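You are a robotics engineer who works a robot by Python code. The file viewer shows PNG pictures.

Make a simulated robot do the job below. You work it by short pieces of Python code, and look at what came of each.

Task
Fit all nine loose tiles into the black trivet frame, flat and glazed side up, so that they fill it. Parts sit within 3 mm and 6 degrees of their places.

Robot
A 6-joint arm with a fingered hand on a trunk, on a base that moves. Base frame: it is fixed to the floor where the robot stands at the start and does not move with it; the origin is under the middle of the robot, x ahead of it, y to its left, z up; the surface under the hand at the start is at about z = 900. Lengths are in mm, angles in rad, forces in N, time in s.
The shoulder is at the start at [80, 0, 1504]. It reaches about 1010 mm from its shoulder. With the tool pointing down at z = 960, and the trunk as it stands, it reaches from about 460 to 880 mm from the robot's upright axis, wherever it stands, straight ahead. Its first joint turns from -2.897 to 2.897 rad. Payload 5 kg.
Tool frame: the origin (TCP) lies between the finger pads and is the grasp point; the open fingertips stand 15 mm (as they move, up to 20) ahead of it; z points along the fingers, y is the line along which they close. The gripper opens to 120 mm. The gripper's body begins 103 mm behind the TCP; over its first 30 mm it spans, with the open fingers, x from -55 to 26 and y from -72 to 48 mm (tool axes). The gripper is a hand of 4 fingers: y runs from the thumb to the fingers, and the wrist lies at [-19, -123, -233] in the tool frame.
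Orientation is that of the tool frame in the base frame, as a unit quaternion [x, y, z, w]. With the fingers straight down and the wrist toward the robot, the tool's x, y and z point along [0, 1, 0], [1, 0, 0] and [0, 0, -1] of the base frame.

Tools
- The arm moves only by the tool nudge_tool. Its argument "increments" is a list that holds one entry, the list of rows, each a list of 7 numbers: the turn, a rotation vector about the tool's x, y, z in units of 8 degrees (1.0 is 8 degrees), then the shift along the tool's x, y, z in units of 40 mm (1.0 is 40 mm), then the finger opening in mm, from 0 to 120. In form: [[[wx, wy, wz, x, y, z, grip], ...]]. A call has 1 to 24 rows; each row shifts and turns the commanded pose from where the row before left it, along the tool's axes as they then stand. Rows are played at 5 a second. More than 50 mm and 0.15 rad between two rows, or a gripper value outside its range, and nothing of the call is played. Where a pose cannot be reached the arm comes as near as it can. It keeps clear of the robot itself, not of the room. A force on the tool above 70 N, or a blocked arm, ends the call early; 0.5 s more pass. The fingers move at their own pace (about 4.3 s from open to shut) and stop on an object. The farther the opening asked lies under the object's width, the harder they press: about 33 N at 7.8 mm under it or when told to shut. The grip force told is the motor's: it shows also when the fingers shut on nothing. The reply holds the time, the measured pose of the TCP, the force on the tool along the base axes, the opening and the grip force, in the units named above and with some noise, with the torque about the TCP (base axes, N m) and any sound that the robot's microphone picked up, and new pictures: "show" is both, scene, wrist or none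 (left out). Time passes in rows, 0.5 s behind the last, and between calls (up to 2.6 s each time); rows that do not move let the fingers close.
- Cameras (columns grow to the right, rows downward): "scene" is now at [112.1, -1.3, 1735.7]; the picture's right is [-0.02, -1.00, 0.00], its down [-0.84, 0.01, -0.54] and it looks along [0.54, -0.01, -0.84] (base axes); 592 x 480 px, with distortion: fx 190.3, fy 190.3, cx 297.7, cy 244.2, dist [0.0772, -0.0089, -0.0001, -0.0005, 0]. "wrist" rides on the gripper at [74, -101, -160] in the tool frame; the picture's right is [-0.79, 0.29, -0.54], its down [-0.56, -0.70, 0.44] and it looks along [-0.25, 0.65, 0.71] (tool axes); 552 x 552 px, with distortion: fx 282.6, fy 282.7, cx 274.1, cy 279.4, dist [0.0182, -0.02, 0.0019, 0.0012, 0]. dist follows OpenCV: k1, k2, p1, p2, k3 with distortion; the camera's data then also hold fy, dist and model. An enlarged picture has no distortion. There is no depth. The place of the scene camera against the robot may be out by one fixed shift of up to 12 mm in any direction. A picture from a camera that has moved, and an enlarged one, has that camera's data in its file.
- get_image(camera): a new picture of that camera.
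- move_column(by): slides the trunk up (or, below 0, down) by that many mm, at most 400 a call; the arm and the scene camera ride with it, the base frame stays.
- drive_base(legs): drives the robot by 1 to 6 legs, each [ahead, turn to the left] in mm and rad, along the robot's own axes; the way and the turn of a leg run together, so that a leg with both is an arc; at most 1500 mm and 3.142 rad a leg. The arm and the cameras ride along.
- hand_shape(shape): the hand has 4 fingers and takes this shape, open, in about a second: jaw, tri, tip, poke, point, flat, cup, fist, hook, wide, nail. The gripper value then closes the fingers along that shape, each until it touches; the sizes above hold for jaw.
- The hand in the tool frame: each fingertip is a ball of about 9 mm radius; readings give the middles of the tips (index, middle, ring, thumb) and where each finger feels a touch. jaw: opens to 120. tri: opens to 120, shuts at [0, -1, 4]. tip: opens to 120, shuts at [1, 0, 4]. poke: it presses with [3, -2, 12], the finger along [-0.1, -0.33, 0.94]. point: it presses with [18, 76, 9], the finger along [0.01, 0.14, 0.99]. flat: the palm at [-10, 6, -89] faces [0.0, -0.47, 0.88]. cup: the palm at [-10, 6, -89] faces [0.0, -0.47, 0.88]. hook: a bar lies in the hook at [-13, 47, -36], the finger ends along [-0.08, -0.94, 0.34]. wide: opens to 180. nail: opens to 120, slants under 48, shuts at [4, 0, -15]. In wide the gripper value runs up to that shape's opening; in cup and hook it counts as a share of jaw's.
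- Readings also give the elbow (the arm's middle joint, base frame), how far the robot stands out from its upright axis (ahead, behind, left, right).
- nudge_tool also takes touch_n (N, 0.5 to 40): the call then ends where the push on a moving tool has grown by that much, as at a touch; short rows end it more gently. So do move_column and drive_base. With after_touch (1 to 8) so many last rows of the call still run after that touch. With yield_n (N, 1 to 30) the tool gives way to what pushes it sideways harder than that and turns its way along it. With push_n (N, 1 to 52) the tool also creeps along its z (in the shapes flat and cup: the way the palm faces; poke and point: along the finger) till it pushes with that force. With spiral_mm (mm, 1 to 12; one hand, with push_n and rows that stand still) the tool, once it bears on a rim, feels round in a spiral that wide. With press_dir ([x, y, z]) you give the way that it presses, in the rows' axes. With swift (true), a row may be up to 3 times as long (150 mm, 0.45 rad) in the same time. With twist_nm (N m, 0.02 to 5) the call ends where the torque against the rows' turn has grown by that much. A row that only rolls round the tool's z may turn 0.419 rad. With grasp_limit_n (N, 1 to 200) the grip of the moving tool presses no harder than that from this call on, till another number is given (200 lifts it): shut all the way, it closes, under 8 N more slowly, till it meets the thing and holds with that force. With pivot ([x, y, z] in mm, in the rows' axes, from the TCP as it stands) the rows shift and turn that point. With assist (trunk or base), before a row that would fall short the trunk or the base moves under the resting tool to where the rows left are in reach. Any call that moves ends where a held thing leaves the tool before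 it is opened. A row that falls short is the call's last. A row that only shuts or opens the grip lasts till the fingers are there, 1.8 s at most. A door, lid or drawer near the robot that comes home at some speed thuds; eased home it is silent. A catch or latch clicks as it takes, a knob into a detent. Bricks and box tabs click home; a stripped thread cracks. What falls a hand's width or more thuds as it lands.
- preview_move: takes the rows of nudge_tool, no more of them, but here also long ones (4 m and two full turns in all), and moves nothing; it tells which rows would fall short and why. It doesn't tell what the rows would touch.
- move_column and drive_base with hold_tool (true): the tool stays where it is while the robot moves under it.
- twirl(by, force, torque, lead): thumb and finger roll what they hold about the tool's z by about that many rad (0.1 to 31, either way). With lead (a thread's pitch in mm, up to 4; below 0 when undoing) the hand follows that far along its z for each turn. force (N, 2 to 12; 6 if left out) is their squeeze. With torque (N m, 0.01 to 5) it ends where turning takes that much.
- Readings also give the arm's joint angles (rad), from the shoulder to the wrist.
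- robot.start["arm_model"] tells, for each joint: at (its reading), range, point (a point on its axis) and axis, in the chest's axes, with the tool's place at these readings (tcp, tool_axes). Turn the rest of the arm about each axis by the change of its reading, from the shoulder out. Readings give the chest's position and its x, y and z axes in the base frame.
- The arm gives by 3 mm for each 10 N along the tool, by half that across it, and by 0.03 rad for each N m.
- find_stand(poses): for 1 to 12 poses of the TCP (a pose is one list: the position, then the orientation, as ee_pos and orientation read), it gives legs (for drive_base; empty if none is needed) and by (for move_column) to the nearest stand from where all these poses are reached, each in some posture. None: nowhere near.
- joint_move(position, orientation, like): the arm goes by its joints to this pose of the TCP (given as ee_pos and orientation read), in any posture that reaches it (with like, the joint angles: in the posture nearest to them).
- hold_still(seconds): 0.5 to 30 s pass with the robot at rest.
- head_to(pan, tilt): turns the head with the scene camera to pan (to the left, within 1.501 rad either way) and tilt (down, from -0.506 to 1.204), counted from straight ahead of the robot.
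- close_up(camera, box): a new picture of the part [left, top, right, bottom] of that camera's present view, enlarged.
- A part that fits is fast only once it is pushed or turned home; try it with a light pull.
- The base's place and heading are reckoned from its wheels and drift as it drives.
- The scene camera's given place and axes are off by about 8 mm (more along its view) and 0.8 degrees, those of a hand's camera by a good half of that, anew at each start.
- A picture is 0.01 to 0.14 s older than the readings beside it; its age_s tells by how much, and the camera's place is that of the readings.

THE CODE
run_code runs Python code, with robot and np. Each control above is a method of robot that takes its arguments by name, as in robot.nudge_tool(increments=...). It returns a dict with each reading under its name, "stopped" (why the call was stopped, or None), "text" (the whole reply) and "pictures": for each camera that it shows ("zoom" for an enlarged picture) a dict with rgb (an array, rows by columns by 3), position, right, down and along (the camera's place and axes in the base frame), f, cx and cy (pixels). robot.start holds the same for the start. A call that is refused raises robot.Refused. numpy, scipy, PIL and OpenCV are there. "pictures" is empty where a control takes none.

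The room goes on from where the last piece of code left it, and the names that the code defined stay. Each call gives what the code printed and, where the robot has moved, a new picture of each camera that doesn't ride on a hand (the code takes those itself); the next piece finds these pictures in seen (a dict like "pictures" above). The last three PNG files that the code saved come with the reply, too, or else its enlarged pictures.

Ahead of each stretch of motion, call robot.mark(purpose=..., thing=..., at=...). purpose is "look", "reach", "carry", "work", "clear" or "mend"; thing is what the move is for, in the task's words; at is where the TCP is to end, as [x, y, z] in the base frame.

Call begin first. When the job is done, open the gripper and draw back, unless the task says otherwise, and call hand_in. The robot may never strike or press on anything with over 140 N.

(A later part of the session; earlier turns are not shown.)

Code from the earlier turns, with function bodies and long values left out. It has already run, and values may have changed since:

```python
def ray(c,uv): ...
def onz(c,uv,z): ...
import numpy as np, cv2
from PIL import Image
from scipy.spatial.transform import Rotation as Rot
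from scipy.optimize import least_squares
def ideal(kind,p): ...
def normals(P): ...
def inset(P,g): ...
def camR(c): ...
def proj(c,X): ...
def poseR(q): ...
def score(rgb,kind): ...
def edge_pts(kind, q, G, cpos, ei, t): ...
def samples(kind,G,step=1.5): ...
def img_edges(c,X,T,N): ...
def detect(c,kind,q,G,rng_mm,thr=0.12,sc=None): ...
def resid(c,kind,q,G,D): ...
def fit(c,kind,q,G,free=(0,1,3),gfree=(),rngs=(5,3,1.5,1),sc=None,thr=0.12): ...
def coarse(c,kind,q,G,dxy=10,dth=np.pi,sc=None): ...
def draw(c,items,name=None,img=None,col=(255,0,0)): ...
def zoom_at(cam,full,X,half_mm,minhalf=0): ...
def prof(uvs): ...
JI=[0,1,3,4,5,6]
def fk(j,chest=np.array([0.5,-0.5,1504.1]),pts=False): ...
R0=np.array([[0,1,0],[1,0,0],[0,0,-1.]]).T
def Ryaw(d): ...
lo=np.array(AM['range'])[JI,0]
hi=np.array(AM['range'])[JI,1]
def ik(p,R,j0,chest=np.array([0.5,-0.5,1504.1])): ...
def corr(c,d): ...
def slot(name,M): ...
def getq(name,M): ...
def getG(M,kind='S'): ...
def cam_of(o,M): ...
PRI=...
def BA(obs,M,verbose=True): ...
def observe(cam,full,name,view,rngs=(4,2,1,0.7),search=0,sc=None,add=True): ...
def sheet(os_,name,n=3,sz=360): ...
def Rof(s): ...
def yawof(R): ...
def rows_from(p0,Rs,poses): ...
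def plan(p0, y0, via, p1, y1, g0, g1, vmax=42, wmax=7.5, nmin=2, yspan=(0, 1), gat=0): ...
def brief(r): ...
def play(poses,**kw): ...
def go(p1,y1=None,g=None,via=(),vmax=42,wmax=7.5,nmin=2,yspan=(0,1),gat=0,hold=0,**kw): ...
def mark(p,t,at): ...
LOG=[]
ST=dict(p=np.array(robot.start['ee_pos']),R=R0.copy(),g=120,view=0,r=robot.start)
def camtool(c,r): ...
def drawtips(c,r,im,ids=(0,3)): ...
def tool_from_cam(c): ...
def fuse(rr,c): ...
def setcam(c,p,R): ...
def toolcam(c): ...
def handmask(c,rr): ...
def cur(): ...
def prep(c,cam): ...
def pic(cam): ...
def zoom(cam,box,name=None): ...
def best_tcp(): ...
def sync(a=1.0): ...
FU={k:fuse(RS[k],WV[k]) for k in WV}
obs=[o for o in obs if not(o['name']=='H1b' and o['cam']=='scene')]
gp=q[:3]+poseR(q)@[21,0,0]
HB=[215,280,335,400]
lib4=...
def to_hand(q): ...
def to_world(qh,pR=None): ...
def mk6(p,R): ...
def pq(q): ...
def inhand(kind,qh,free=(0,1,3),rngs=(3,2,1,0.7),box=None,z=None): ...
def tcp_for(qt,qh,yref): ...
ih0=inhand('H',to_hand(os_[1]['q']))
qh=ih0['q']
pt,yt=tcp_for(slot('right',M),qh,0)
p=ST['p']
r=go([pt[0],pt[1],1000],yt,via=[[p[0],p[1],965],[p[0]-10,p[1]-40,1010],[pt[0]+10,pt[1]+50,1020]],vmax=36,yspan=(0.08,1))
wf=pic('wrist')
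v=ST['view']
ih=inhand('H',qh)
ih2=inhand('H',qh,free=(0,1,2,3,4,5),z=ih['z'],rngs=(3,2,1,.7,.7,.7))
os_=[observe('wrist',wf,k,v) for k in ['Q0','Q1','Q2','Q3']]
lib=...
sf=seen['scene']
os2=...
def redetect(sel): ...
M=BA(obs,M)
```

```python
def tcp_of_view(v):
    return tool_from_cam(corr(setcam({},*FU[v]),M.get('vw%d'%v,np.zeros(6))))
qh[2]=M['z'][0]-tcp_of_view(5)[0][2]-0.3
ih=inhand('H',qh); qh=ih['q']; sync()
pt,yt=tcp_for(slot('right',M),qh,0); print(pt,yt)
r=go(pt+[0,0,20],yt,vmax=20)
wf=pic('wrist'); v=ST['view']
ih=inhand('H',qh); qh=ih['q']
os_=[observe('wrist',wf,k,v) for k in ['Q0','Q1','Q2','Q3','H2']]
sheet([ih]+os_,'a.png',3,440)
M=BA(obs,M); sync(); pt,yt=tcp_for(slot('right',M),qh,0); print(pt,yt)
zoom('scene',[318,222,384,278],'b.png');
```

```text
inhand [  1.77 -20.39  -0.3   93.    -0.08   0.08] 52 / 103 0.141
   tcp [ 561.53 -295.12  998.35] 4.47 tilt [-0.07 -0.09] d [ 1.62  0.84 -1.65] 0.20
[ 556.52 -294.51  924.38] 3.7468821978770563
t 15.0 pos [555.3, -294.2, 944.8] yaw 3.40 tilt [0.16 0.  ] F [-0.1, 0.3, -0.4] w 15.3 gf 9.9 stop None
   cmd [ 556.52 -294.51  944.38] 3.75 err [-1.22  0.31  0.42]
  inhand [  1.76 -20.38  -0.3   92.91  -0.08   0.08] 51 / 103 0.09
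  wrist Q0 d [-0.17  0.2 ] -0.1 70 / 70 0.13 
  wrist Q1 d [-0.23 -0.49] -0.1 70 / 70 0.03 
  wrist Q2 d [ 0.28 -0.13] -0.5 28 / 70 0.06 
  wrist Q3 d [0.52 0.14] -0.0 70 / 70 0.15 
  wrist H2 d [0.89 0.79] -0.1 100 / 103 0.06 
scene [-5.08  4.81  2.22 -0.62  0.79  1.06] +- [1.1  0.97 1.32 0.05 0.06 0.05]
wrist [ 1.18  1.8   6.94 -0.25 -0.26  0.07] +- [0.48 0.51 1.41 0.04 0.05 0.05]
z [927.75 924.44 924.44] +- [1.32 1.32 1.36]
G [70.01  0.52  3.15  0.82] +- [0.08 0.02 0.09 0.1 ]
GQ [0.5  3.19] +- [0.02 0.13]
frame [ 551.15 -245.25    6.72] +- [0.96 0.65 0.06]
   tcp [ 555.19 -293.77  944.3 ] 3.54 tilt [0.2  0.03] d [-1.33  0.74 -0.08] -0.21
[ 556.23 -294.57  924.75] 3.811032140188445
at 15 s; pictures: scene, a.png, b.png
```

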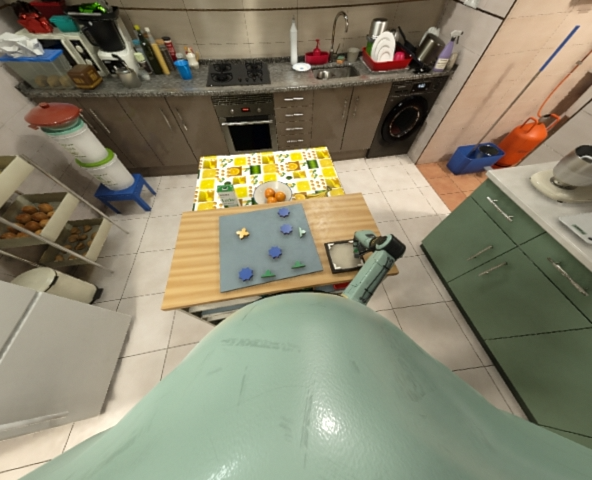

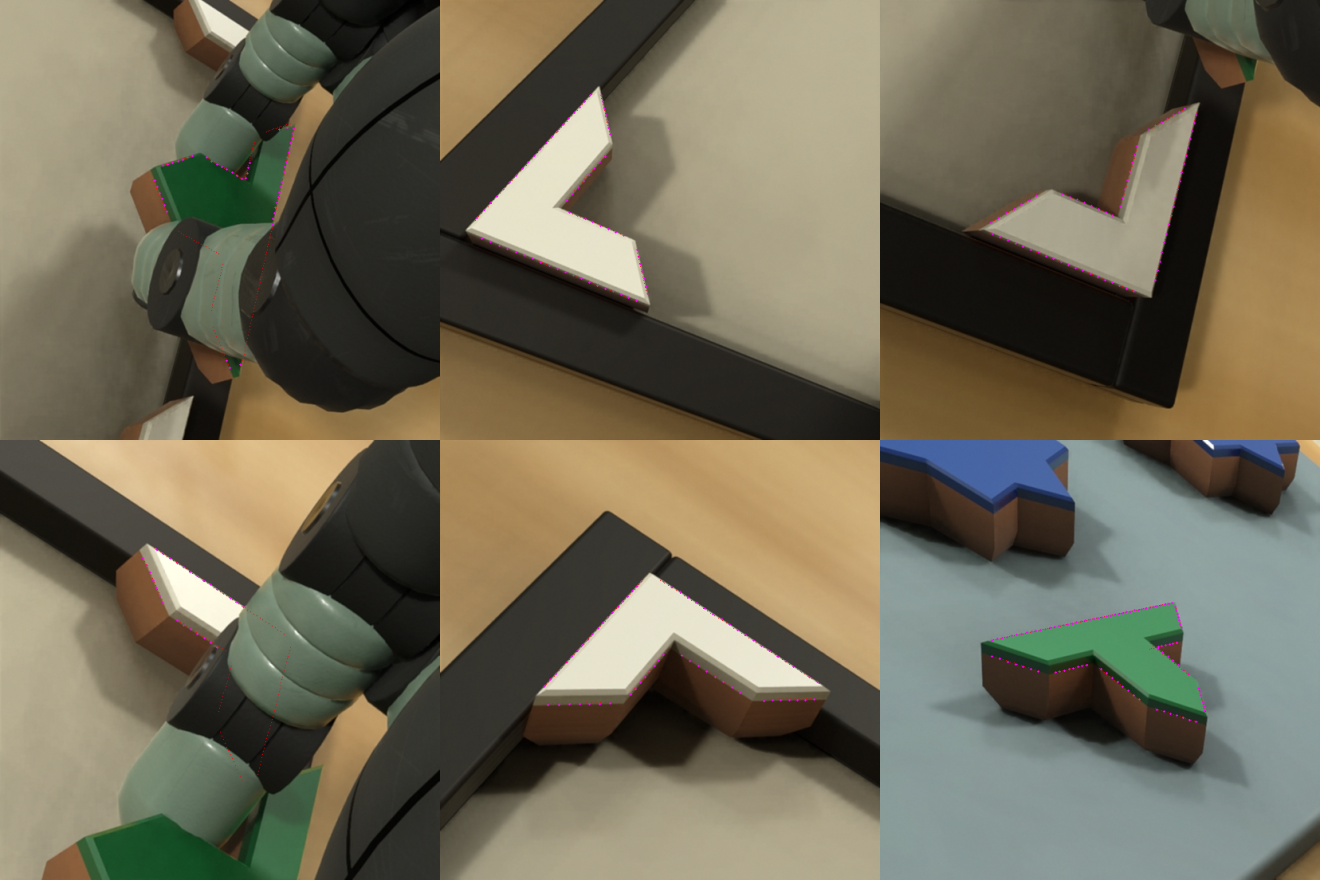

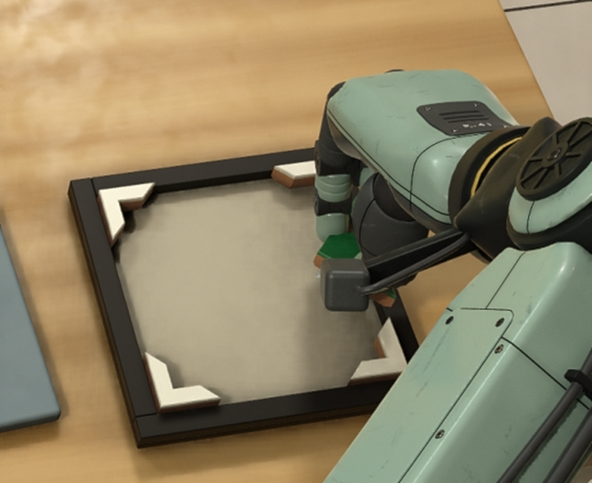

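```python
r=go(pt+[0,0.3,1.5],yt,via=[pt+[0,0.3,17]],vmax=5,touch_n=3)
def look_frame(kind,slotname,extra=(),free=(0,1,3),name='a.png'):
    global M,qh,wf,v,pt,yt,ih
    wf=pic('wrist'); v=ST['view']
    ih=inhand(kind,qh,free=free); qh=ih['q']
    os_=[observe('wrist',wf,k,v,rngs=(3,1.5,1,.7)) for k in ['Q0','Q1','Q2','Q3']+list(extra)]
    M=BA(obs,M,False); sync(); pt,yt=tcp_for(slot(slotname,M),qh,yawof(ST['R']))
    qw=to_world(qh); print('frame',M['frame']*[1,1,57.3],M['z'],'target',pt,round(yt,2),'tile-slot',pq(qw)[:4]-pq(slot(slotname,M)),pq(qw)[4:])
    z=zoom_at('wrist',corr(wf,M['wrist']),slot('mid',M),105)
    sheet([ih,z['rgb']],name,2,552); return os_
os_=look_frame('H','right')
```

```text
t 16.7 pos [557.4, -295.6, 926.4] yaw 3.40 tilt [0.16 0.  ] F [-0.4, -0.8, -0.9] w 15.3 gf 10.6 stop None
   cmd [ 556.23 -294.27  926.25] 3.81 err [ 1.17 -1.33  0.15]
  inhand [  1.82 -20.55  -0.3   92.32  -0.08   0.08] 55 / 103 0.105
  wrist Q0 d [ 0.68 -0.49] -0.1 70 / 70 0.14 
  wrist Q1 d [ 0.63 -1.04] -0.1 70 / 70 0.04 
  wrist Q2 d [ 1.1  -0.81] -0.4 22 / 70 0.03 
  wrist Q3 d [ 1.28 -0.42] 0.0 70 / 70 0.1 
   tcp [ 556.73 -294.84  926.09] 3.53 tilt [ 0.19 -0.02] d [ 0.5  -0.57 -0.16] -0.28
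frame [ 551.19 -245.48    6.75] [927.9  924.72 924.72] target [ 556.01 -294.67  925.02] 4.43 tile-slot [ 0.41 -0.22  1.08 -0.89] [-0.1  -0.12]
at 17 s; pictures: scene, a.png
```

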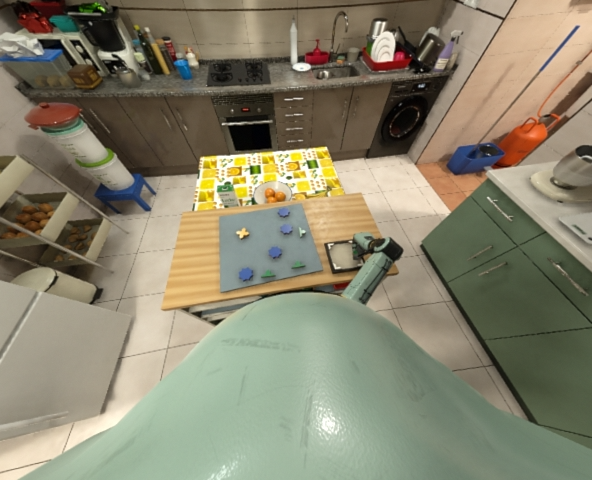

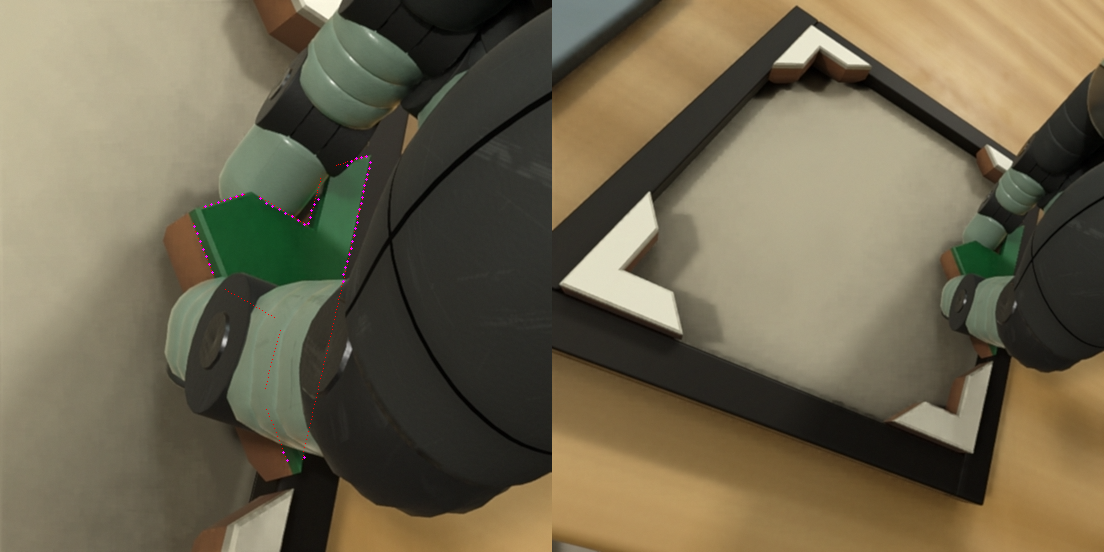

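```python
P=pt+[0.1,0,-0.3]; Rr=Ryaw(4.15)
r=play([(P,Rr,0),(P,Rr,0),(P,Rr,34)])
wf=pic('wrist'); v=ST['view']
M['H@right']=slot('right',M)[[0,1,3]]
os_=[observe('wrist',wf,k,v,rngs=(3,1.5,1,.7)) for k in ['H@right','Q0','Q1','Q3']]
M=BA(obs,M,False); sync()
def report():
    Rf=Rot.from_euler('z',M['frame'][2]).as_matrix()
    for k in M:
        if '@' in k and not k.endswith('_old'):
            d=getq(k,M)-slot(k.split('@')[1],M); print('  ',k,'off (frame axes)',(Rf.T@d[:3])[:2],'%.2f deg'%np.degrees(d[3]))
    print('   frame',M['frame']*[1,1,57.3],M['z'])
report(); Image.fromarray(os_[0]['im']).save('a.png')
```

```text
t 18.8 pos [556.6, -295.2, 925.9] yaw 4.46 tilt [0.24 0.09] F [-1.1, 0.6, 0.0] w 33.6 gf 0.0 stop None
   cmd [ 556.11 -294.67  924.72] 4.15 err [ 0.49 -0.53  1.18]
  wrist H@right d [-0.75 -0.54] -0.6 69 / 103 0.1 
  wrist Q0 d [0.17 0.42] -0.1 70 / 70 0.13 
  wrist Q1 d [ 0.37 -0.61] -0.1 58 / 70 0.03 
  wrist Q3 d [1.22 0.62] 0.0 69 / 70 0.11 
   tcp [ 555.82 -295.27  924.72] 4.38 tilt [0.17 0.01] d [-0.29 -0.59 -0.  ] 0.23
   H@right off (frame axes) [-1.43  0.1 ] -0.12 deg
   frame [ 551.1  -245.42    6.76] [928.11 925.04 925.06]
at 19 s; pictures: scene, a.png
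```

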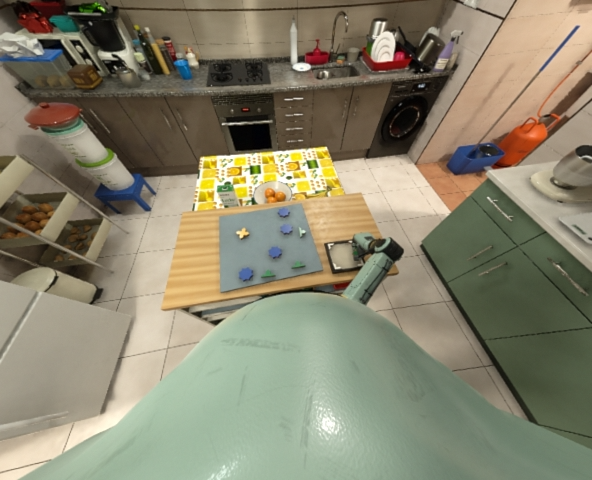

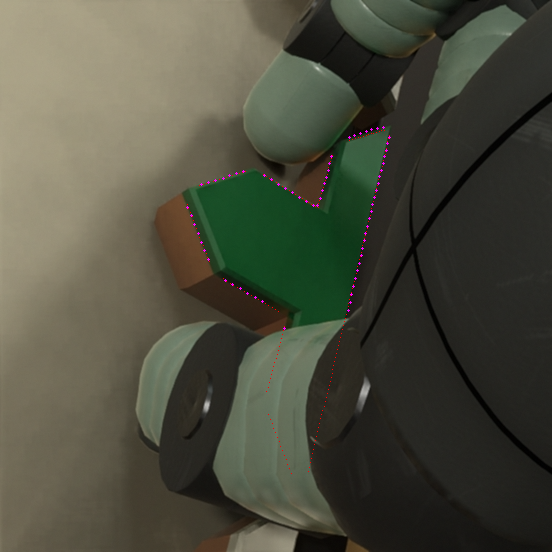

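```python
def check_path(ps):
    j=np.array(ST['r']['joint angles']); ch=np.array(ST['r']['chest position']); worst=0; mj=9
    for p,R,g in ps:
        j,e=ik(p,R,j,ch); worst=max(worst,e); mj=min(mj,(j[JI]-lo).min(),(hi-j[JI]).min())
    print('  path rows',len(ps),'ik err %.1f'%worst,'joint margin %.2f'%mj); return worst
def grasp_of(name,yref):
    q=getq(name,M); k=name[0]
    if k=='H': gp=q[:3]+poseR(q)@[20.7,0,0]; y=np.degrees(q[3])+90; per=180
    elif k=='X': gp=q[:3].copy(); y=np.degrees(q[3])+45; per=90
    else: gp=q[:3].copy(); y=np.degrees(q[3])+22.5; per=45
    return gp,(y-yref+per/2)%per-per/2+yref
THING={'H':'green half-cross tile','X':'yellow cross tile','S':'blue star tile'}
LOOSE=['H2','H3','H4','X','S1','S2','S3','S4']
def look_mat(name,yref,search=0):
    global M,wf,v,gp,gy
    wf=pic('wrist'); v=ST['view']
    o=observe('wrist',wf,name,v,rngs=(3,1.5,1,.7),search=search)
    for k in LOOSE+['Q0','Q1','Q2','Q3']:
        if k!=name: observe('wrist',wf,k,v,rngs=(3,1.5,1,.7))
    M=BA(obs,M,False); sync(); gp,gy=grasp_of(name,yref); print('grasp',gp,round(gy,2),'wrist',M['wrist'][:3],'z',M['z'],[(o_['name'],round(float(o_['e']),2)) for o_ in obs if o_.get('e',0)>0.3])
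    sheet([o,wf['rgb']],'a.png',2,552)
def reach(name,yref,g,away=(0,0),h=22):
    gp,gy=grasp_of(name,yref); p=ST['p']; d=gp-p; d[2]=0; d/=np.linalg.norm(d)
    via=[[p[0]+away[0],p[1]+away[1],958],np.r_[p[:2]+d[:2]*25,990],np.r_[gp[:2]-d[:2]*12,1000]]
    a=dict(via=via,vmax=40,yspan=(0.08,0.97))
    assert check_path(plan(p,yawof(ST['R']),via,gp+[0,0,h],gy,g,g,40,yspan=a['yspan']))<1
    mark('reach',THING[name[0]],gp)
    return go(gp+[0,0,h],gy,g,gat=0.1,**a)
r=reach('H4',90,34,away=(0,3))
look_mat('H4',90)
sf=pic('scene'); os_=[observe('scene',sf,k,v) for k in ['H@right','Q0','Q1','Q2','Q3']]; M=BA(obs,M); report()
zoom('scene',[318,232,374,278],'b.png');
```

```text
path rows 15 ik err 0.0 joint margin 0.07
t 22.3 pos [469.2, 124.6, 950.0] yaw 94.70 tilt [ 0.12 -0.11] F [0.2, 0.8, 0.5] w 33.6 gf 0.1 stop None
   cmd [470.97 123.13 950.11] 94.24 err [-1.77  1.47 -0.11]
  wrist H4 d [0.74 0.71] -0.1 94 / 103 0.04 
  wrist X d [0.48 0.61] -0.6 17 / 120 0.04 REJ
  wrist S3 d [0.72 0.84] 0.0 100 / 128 0.06 
  wrist S4 d [0.83 0.85] -0.2 71 / 128 0.05 
   tcp [469.07 124.56 950.68] 94.62 tilt [ 0.07 -0.09] d [-1.9   1.43  0.57] 0.38
grasp [470.8  123.43 928.56] 94.16 wrist [0.97 1.47 6.2 ] z [928.56 925.47 925.5 ] [('X', 0.3)]
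  scene H@right d [ 0.38 -1.04] -0.3 98 / 103 0.22 
  scene Q0 d [1.01 0.12] -1.1 69 / 70 0.28 
  scene Q1 d [ 0.02 -0.01] -0.0 70 / 70 0.21 
  scene Q2 d [ 0.03 -0.11] -0.1 70 / 70 0.0 
  scene Q3 d [-0.03 -0.17] 0.1 70 / 70 0.21 
scene [-4.93  3.99  1.33 -0.66  0.76  1.03] +- [0.86 0.83 0.92 0.04 0.05 0.04]
wrist [ 0.94  1.48  6.19 -0.24 -0.25  0.03] +- [0.44 0.43 0.8  0.04 0.04 0.04]
z [928.55 925.52 925.44] +- [0.92 0.93 0.96]
G [69.97  0.52  3.16  0.82] +- [0.06 0.02 0.09 0.1 ]
GQ [0.52 3.29] +- [0.01 0.11]
frame [ 550.86 -244.92    6.76] +- [0.46 0.4  0.05]
   H@right off (frame axes) [-1.2  -0.12] 0.02 deg
   frame [ 550.86 -244.92    6.76] [928.55 925.52 925.44]
at 22 s; pictures: scene, a.png, b.png
```

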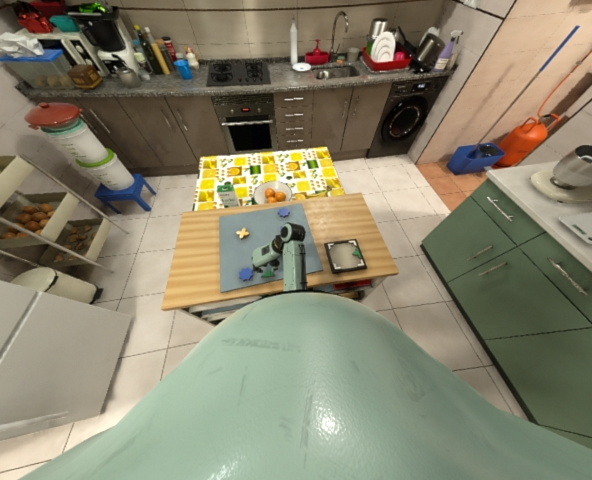

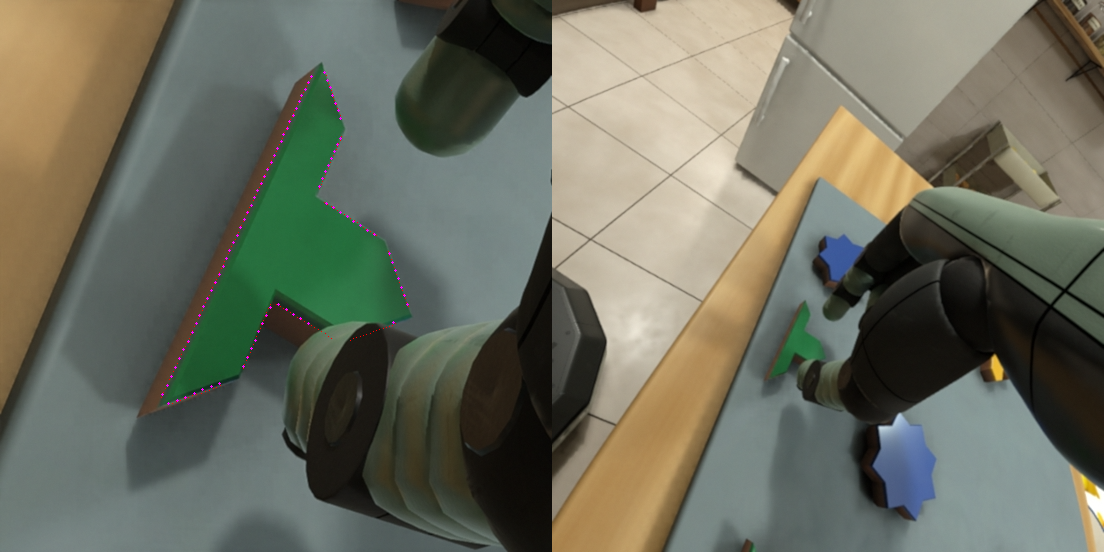

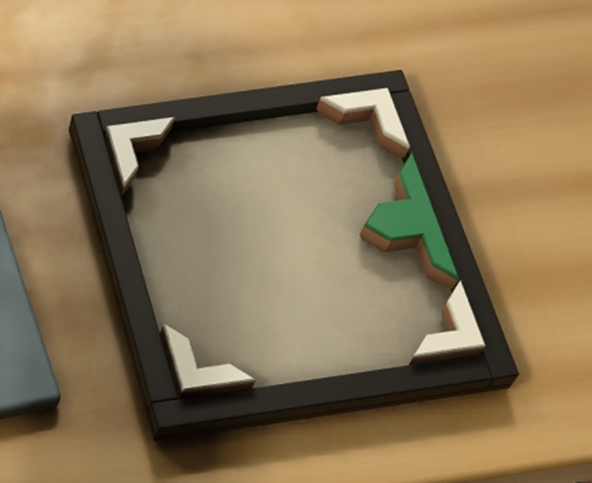

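```python
def unsync(k):
    # keep only part of the last measured tracking error (it partly relaxes in the next move)
    c=LOG[-1][1]; ST['p']=ST['p']+k*(c-ST['p'])
def grab(name,dz,lim=10):
    global qh,wf,v,M,ih0
    unsync(0.35)
    ps=plan(ST['p'],yawof(ST['R']),[gp+[0,0,17]],gp+[0,0,dz],gy,ST['g'],ST['g'],vmax=6.5)
    r=play(ps+[ps[-1],(ps[-1][0],ps[-1][1],0)],touch_n=7,grasp_limit_n=lim); print(r['fingertips'],r.get('touch'))
    wf=pic('wrist'); v=ST['view']
    if name in LOOSE: LOOSE.remove(name)
    for k in LOOSE+['Q0','Q1','Q2','Q3']: observe('wrist',wf,k,v,rngs=(3,1.5,1,.7))
    M=BA(obs,M,False); sync(0.6)
    ih0=inhand(name[0],to_hand(getq(name,M))); qh=ih0['q']; Image.fromarray(ih0['im']).save('a.png')
    return r
r=grab('H4',-0.7)
```

```text
t 25.6 pos [471.5, 123.4, 928.7] yaw 94.01 tilt [0.11 0.12] F [0.0, -0.4, 0.4] w 16.0 gf 10.4 stop None
   cmd [470.8  123.43 927.86] 94.16 err [ 0.7  -0.03  0.84]
[[2.0, 13.0, 4.9], [-10.6, -3.5, -62.8], [-32.7, -8.5, -72.5], [0.0, -20.5, 3.4]] [[2.2, 7.3, 5.3], None, None, [-0.6, -11.7, 3.1]]
  wrist X d [0. 0.] 0.0 0 / 120 9 REJ
  wrist S3 d [0.69 0.18] -0.0 107 / 128 0.09 
  wrist S4 d [0.7  0.49] -0.1 75 / 128 0.11 
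   tcp [471.37 123.29 928.7 ] 94.02 tilt [0.15 0.05] d [ 0.56 -0.14  0.84] -0.14
  inhand [ -3.38  21.32  -0.09 -87.28   0.15   0.04] 86 / 103 0.017
at 26 s; pictures: scene, a.png
```

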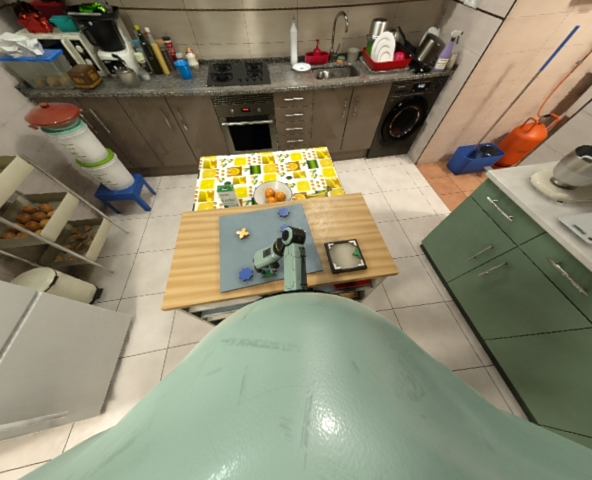

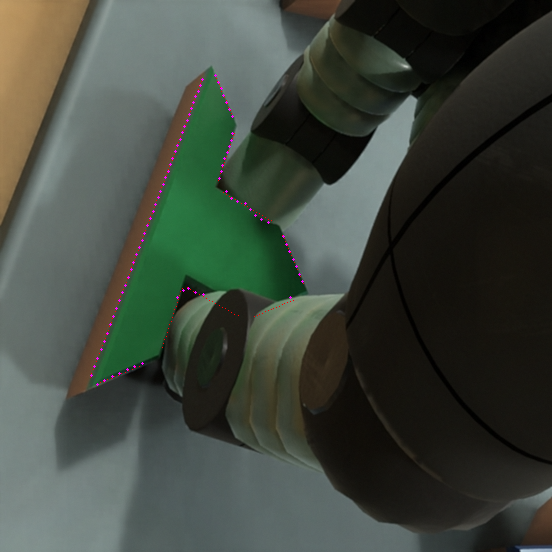

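```python
PLACED=['H@right']
def carry(kind,slotname,yref,h=21):
    global pt,yt
    pt,yt=tcp_for(slot(slotname,M),qh,yref); p=ST['p']; d=pt-p; d[2]=0; d/=np.linalg.norm(d)
    via=[[p[0],p[1],958],np.r_[p[:2]+d[:2]*20,990],np.r_[pt[:2]-d[:2]*8,995]]
    a=dict(via=via,vmax=34,wmax=7,yspan=(0.1,0.93))
    assert check_path(plan(p,yawof(ST['R']),via,pt+[0,0,h],yt,0,0,34,7,yspan=a['yspan']))<1
    mark('carry',THING[kind],pt)
    r=go(pt+[0,0,h],yt,**a); print(r['fingertips'],r.get('touch')); return r
r=carry('H','left',0)
os_=look_frame('H','left',PLACED)
ih6=inhand('H',qh,free=(0,1,2,3,4,5),rngs=(1,.7,.7,.7,.7),z=ih['z'])
```

```text
path rows 17 ik err 0.0 joint margin 0.08
t 29.4 pos [545.8, -197.4, 946.7] yaw 3.81 tilt [-0.01  0.16] F [0.1, 0.0, 0.7] w 15.5 gf 9.9 stop None
   cmd [ 547.58 -196.35  946.6 ] 4.04 err [-1.78 -1.05  0.1 ]
[[1.5, 14.3, 5.3], [-11.0, -2.0, -70.7], [-33.0, -5.3, -78.2], [0.9, -20.2, 2.5]] [[1.7, 7.2, 4.8], None, None, [0.5, -12.0, 3.2]]
  inhand [ -2.44  21.79  -0.09 -89.63   0.15   0.04] 83 / 103 0.074
  wrist Q0 d [-0.9 -0.2] 0.0 70 / 70 0.04 
  wrist Q1 d [-0.93 -0.36] -0.0 70 / 70 0.06 
  wrist Q2 d [0. 0.] 0.0 0 / 70 9 REJ
  wrist Q3 d [-0.73 -0.17] 0.1 60 / 70 0.03 
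  wrist H@right d [-0.06 -0.42] -0.4 43 / 103 0.07 
   tcp [ 547.05 -197.04  946.8 ] 3.92 tilt [-0.06  0.13] d [-0.53 -0.68  0.2 ] -0.12
frame [ 550.83 -244.79    6.75] [928.52 925.52 925.45] target [ 547.46 -196.7   925.6 ] 6.38 tile-slot [ 0.51 -0.15 21.25 -2.46] [0.28 0.11]
  inhand [  0.53  20.01  -5.93 -87.86  -0.31  -5.4 ] 84 / 103 0.011
at 29 s; pictures: scene, a.png
```

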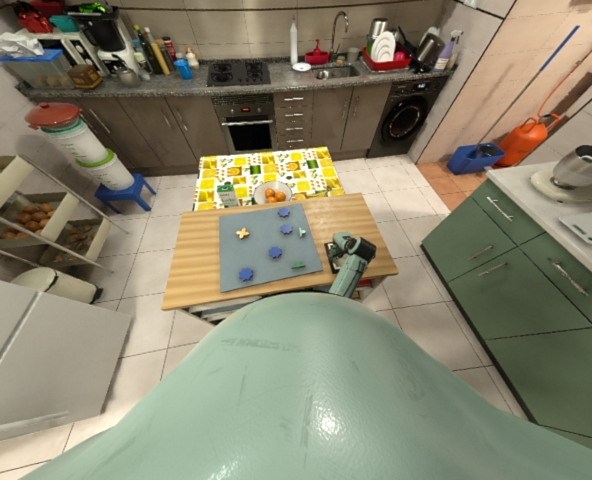

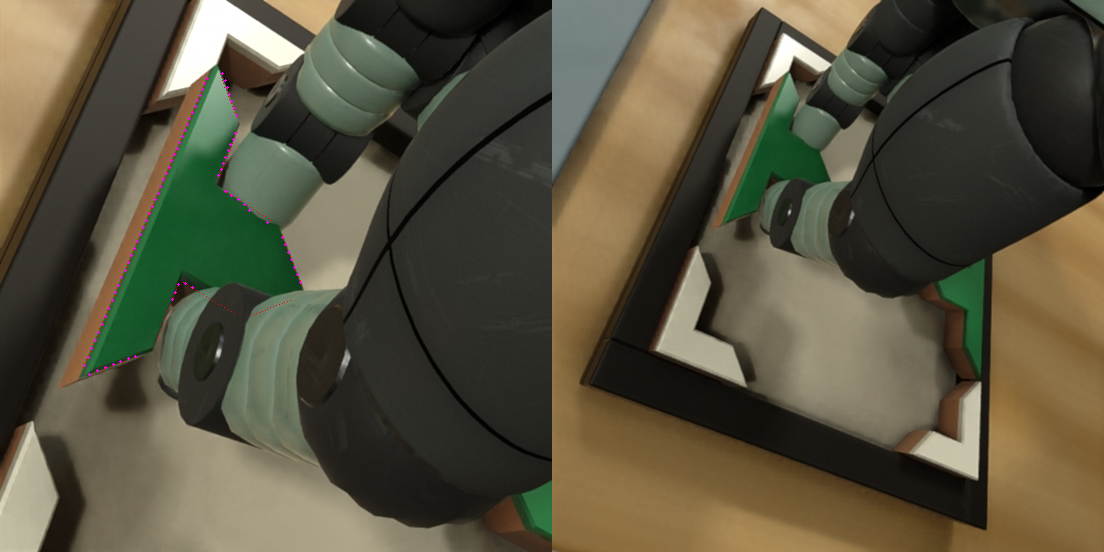

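```python
def inhand5(kind,q0,zp,z=None,sz=0.3,st=6):
    # full pose, with the height of the pinch point held near zp
    if z is None: z=zoom('wrist',[205,270,355,420])
    c=corr(setcam(dict(z),np.zeros(3),R0),M['wrist']); G=getG(M); q=np.array(q0,float); a=np.array([20.7 if kind=='H' else 0,0,0])
    for rg in (3,2,1,.7,.7):
        D=detect(c,kind,q,G,rg)
        def f(x):
            e=resid(c,kind,x,G,D); s=rg*0.15; e=np.sign(e)*np.sqrt(np.log1p((e/s)**2))*s/0.06/2.5
            return np.r_[e,((x[:3]+poseR(x)@a)[2]-zp)/sz,x[4:]/np.radians(st)]
        s=least_squares(f,q,x_scale=[1,1,1,.03,.03,.03]); q=s.x
    sd=np.sqrt(np.diag(np.linalg.inv(s.jac.T@s.jac))); e=resid(c,kind,q,G,D)
    print('  inhand5',pq(q),'+-',pq(sd),len(e),round(1.48*np.median(abs(e)),3))
    return dict(q=q,im=draw(c,[(kind,q,G,D)]),z=z,D=D,c=c)
a=inhand('H',ih0['q'],free=(0,1,2,3,4,5),rngs=(1,.7,.7,.7,.7),z=ih0['z'])
a=inhand5('H',ih0['q'],-0.1,ih0['z']); b=inhand5('H',qh,-0.1,ih['z'])
sheet([a,b],'a.png',2,552)
```

```text
inhand [ -1.68  20.3   -3.44 -86.58  -0.52  -2.12] 86 / 103 0.053
  inhand5 [ -3.2   21.37   0.02 -87.5    0.47   0.68] +- [0.17 0.11 0.35 0.14 0.34 0.37] 86 0.043
  inhand5 [ -2.36  21.89   0.35 -89.49   1.48  -0.17] +- [0.17 0.1  0.35 0.14 0.39 0.37] 82 0.028
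at 29 s; pictures: a.png
```

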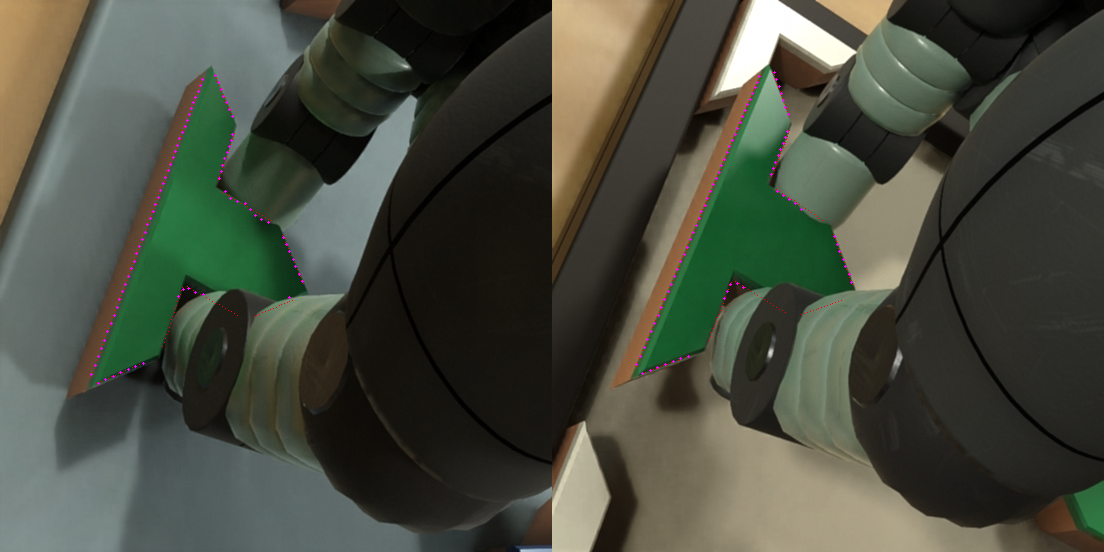

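```python
def lower(off=(0,0),dz=1.3):
    unsync(0.35); o=np.r_[off,0]
    return go(pt+o+[0,0,dz],yt,via=[pt+o+[0,0,18]],vmax=5,yspan=(0,0.3),touch_n=3)
r=lower((0,-0.3))
os_=look_frame('H','left',PLACED)
```

```text
t 31.1 pos [546.6, -195.8, 925.5] yaw 6.16 tilt [-0.09  0.08] F [0.1, -0.9, 0.4] w 15.5 gf 10.1 stop None
   cmd [ 547.46 -197.    926.9 ] 6.38 err [-0.86  1.2  -1.4 ]
  inhand [ -2.42  21.87  -0.09 -89.64   0.15   0.04] 81 / 103 0.024
  wrist Q0 d [-0.01  0.74] 0.0 70 / 70 0.1 
  wrist Q1 d [-0.06  1.07] -0.0 70 / 70 0.05 
  wrist Q2 d [0. 0.] 0.0 0 / 70 9 REJ
  wrist Q3 d [-0.44  0.67] 0.1 54 / 70 0.03 
  wrist H@right d [0.85 1.18] -0.2 49 / 103 0.03 
   tcp [ 546.75 -196.4   925.95] 6.25 tilt [-0.02  0.04] d [-0.71  0.59 -0.95] -0.13
frame [ 550.86 -244.75    6.74] [928.48 925.44 925.39] target [ 547.48 -196.73  925.52] 6.38 tile-slot [-0.68  0.34  0.45 -0.13] [0.18 0.07]
at 31 s; pictures: scene, a.png
```

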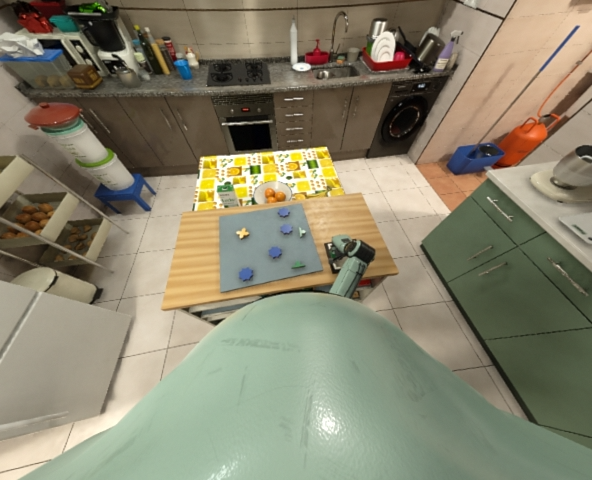

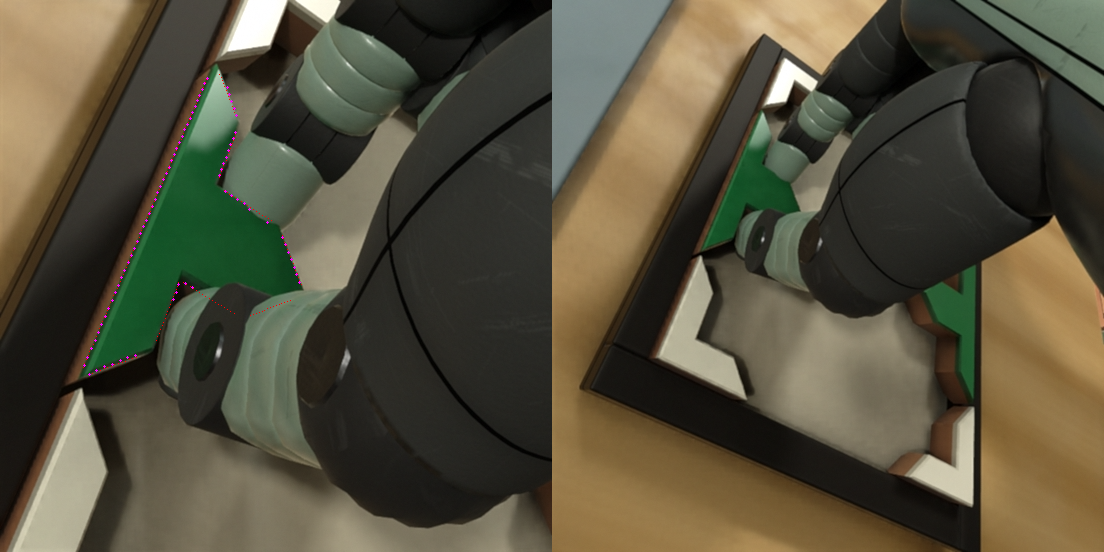

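```python
def release(kind,slotname,g,dz=-0.5,bias=0.0):
    global wf,v,M
    Rr=Ryaw(yt); P=pt+[0,0,dz]+Rr[:,1]*bias
    r=play([(P,Rr,0),(P,Rr,0),(P,Rr,g)])
    wf=pic('wrist'); v=ST['view']; nm=kind+'@'+slotname
    M[nm]=slot(slotname,M)[[0,1,3]]
    os_=[observe('wrist',wf,k,v,rngs=(3,1.5,1,.7)) for k in [nm,'Q0','Q1','Q2','Q3']+PLACED]; PLACED.append(nm)
    M=BA(obs,M,False); sync(); report(); print('rel hand',pq(to_hand(getq(nm,M))))
    z=zoom_at('wrist',corr(wf,M['wrist']),slot('mid',M),105)
    sheet([os_[0],z['rgb']],'a.png',2,552); return r
r=release('H','left',34,bias=0.2)
```

```text
t 33.2 pos [546.9, -198.2, 926.3] yaw 6.16 tilt [-0.09  0.08] F [-0.4, -0.4, -0.7] w 34.8 gf 0.1 stop None
   cmd [ 547.68 -196.71  925.02] 6.38 err [-0.78 -1.49  1.28]
  wrist H@left d [ 0.51 -1.16] -1.0 100 / 103 0.09 
  wrist Q0 d [-0.51 -1.2 ] 0.1 69 / 70 0.05 
  wrist Q1 d [-0.43 -1.59] 0.0 70 / 70 0.07 
  wrist Q2 d [0. 0.] 0.0 0 / 70 9 REJ
  wrist Q3 d [-0.24 -1.03] 0.3 52 / 70 0.09 
  wrist H@right d [ 0.82 -1.47] -0.0 50 / 103 0.04 
   tcp [ 547.68 -196.58  926.02] 6.30 tilt [-0.04  0.1 ] d [-0.    0.12  1.  ] -0.08
   H@right off (frame axes) [-1.19 -0.13] -0.21 deg
   H@left off (frame axes) [ 0.91 -0.13] -1.02 deg
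   frame [ 550.81 -244.82    6.75] [928.51 925.48 925.36]
rel hand [ -1.82  21.57  -0.7  -90.57  -0.11  -0.03]
at 33 s; pictures: scene, a.png
```

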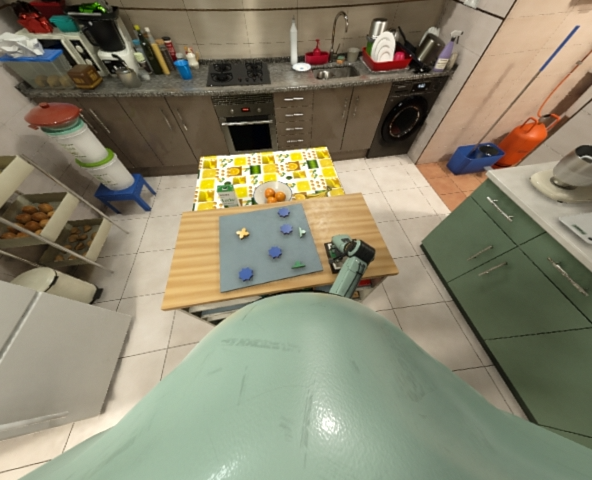

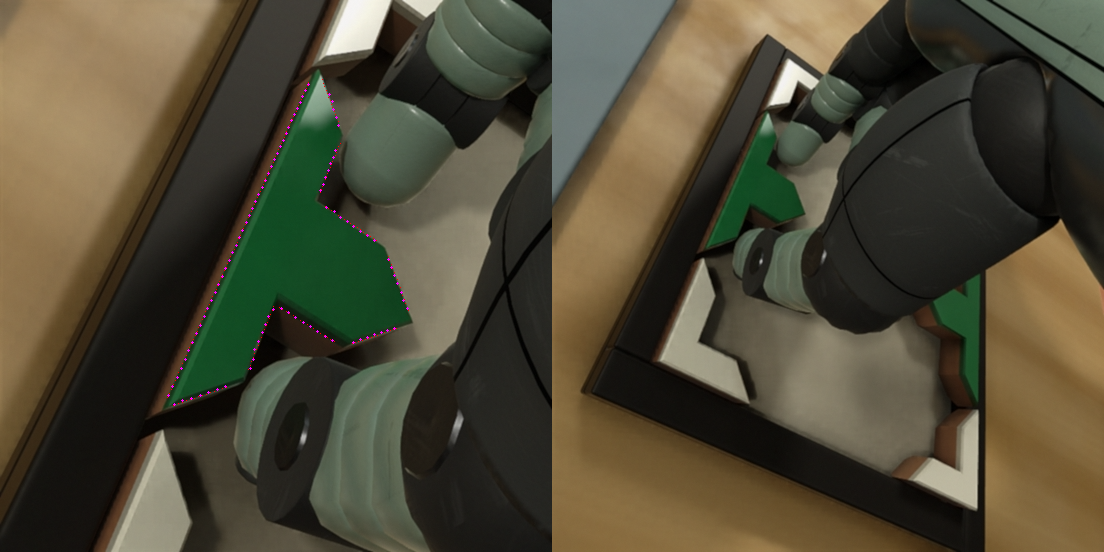

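```python
r=reach('H2',0,34,away=(0,-3))
look_mat('H2',0)
def look_scene():
    global M
    sf=pic('scene'); os_=[observe('scene',sf,k,ST['view'],rngs=(3,2,1.2,1)) for k in PLACED]; M=BA(obs,M,False); report()
    zoom('scene',[318,232,374,278],'b.png')
look_scene()
```

```text
path rows 9 ik err 0.0 joint margin 0.54
t 35.5 pos [691.3, -51.4, 951.3] yaw 3.40 tilt [-0.16 -0.  ] F [-0.5, 0.5, -0.1] w 34.8 gf 0.1 stop None
   cmd [690.49 -50.73 950.51] 3.53 err [ 0.81 -0.67  0.79]
  wrist H2 d [0.25 0.47] -0.1 89 / 103 0.05 
  wrist H3 d [0. 0.] 0.0 0 / 103 9 REJ
  wrist S1 d [0.89 0.23] -0.3 127 / 128 0.13 
  wrist S2 d [0.48 0.53] -0.2 128 / 128 0.11 
  wrist Q0 d [0. 0.] 0.0 0 / 70 9 REJ
  wrist Q1 d [0. 0.] 0.0 0 / 70 9 REJ
   tcp [691.47 -51.68 951.07] 3.57 tilt [-0.21 -0.04] d [ 0.99 -0.95  0.56] 0.04
grasp [690.56 -50.67 928.45] 3.52 wrist [0.88 1.3  6.34] z [928.45 925.42 925.31] [('X', 0.31), ('H@right', 0.32), ('Q0', 0.46)]
  scene H@right d [ 0.23 -0.76] -0.1 98 / 103 0.19 
  scene H@left d [-0.11  0.39] -0.1 100 / 103 0.02 
   H@right off (frame axes) [-1.06 -0.28] -0.22 deg
   H@left off (frame axes) [ 0.93 -0.09] -1.07 deg
   frame [ 550.85 -244.79    6.76] [928.48 925.46 925.22]
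at 35 s; pictures: scene, a.png, b.png
```

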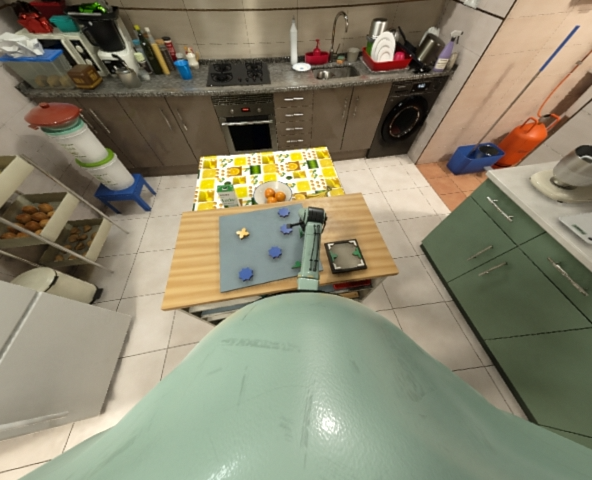

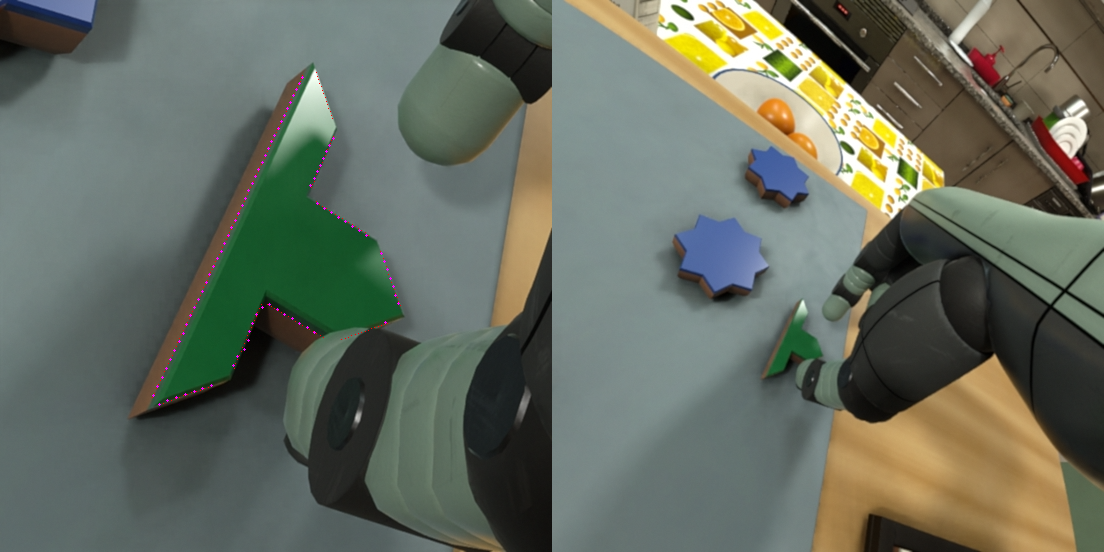

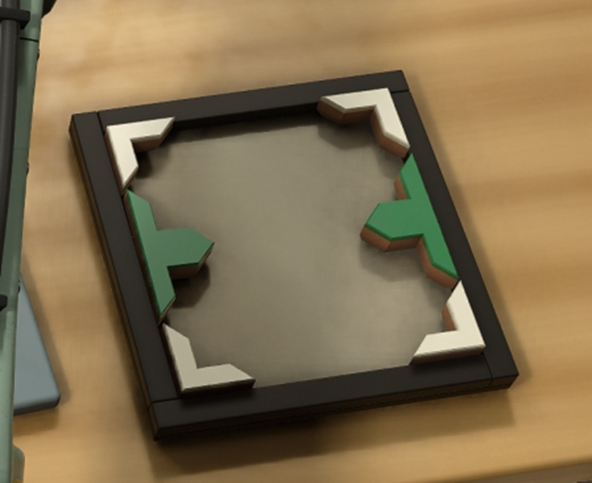

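```python
for o in obs:
    if o['name']=='Q0' and o.get('e',0)>0.4: o['skip']=True; o['e']=0
r=grab('H2',-0.7)
assert r['stopped'] is None and 12<r['grip_width']<21 and len(ih0['D']['ei'])>40
r=carry('H','far',-83)
os_=look_frame('H','far',PLACED)
b=inhand5('H',qh,qh[2],ih['z'])
```

```text
t 38.6 pos [690.7, -50.3, 927.9] yaw 3.40 tilt [-0.16 -0.  ] F [0.3, -0.3, 0.2] w 15.9 gf 10.0 stop None
   cmd [690.56 -50.67 927.75] 3.52 err [0.14 0.37 0.15]
[[2.1, 16.3, 5.7], [-10.9, -3.8, -61.8], [-32.7, -7.2, -71.5], [-0.3, -17.7, 3.5]] [[1.5, 8.7, 4.8], None, None, [0.1, -10.1, 2.6]]
  wrist H3 d [0. 0.] 0.0 0 / 103 9 REJ
  wrist S1 d [ 0.32 -0.14] -0.2 127 / 128 0.06 
  wrist S2 d [0.26 0.  ] -0.1 124 / 128 0.07 
  wrist Q0 d [0. 0.] 0.0 0 / 70 9 REJ
  wrist Q1 d [0. 0.] 0.0 0 / 70 9 REJ
   tcp [690.12 -50.65 927.61] 3.46 tilt [-0.11 -0.02] d [-0.44  0.02 -0.14] -0.06
  inhand [ -1.14  20.74   0.89 -87.89   0.01  -0.11] 77 / 103 0.068
  path rows 16 ik err 0.0 joint margin 0.38
t 42.4 pos [601.0, -239.6, 946.5] yaw -85.30 tilt [ 0.   -0.11] F [0.3, 0.2, -0.4] w 15.8 gf 10.3 stop None
   cmd [ 599.78 -239.39  945.57] -85.36 err [ 1.22 -0.21  0.93]
[[2.1, 16.3, 5.7], [-10.7, -2.9, -69.9], [-33.4, -6.1, -77.2], [-0.3, -17.7, 3.5]] [[2.3, 8.8, 5.1], None, None, [0.7, -10.1, 3.2]]
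  inhand [ -1.24  20.75   0.89 -87.68   0.01  -0.11] 82 / 103 0.015
  wrist Q0 d [-1.   -0.09] -0.0 57 / 70 0.05 
  wrist Q1 d [0. 0.] 0.0 0 / 70 9 REJ
  wrist Q2 d [-0.25 -0.86] -0.0 49 / 70 0.04 
  wrist Q3 d [-0.38  0.07] 0.1 70 / 70 0.04 
  wrist H@right d [ 0.06 -0.5 ] 0.2 11 / 103 0.04 REJ
  wrist H@left d [-0.96 -0.1 ] 0.1 103 / 103 0.07 
   tcp [ 600.8  -239.71  945.5 ] -85.29 tilt [-0.01 -0.09] d [ 1.03 -0.32 -0.06] 0.06
frame [ 550.92 -244.71    6.77] [928.55 925.5  925.37] target [ 599.85 -239.3   924.6 ] -85.55 tile-slot [   0.94   -0.32   20.89 -359.74] [-0.2  -0.01]
  inhand5 [ -0.57  20.82   0.73 -88.51  -0.32   2.25] +- [0.17 0.11 0.36 0.13 0.42 0.36] 85 0.026
at 42 s; pictures: scene, a.png
```

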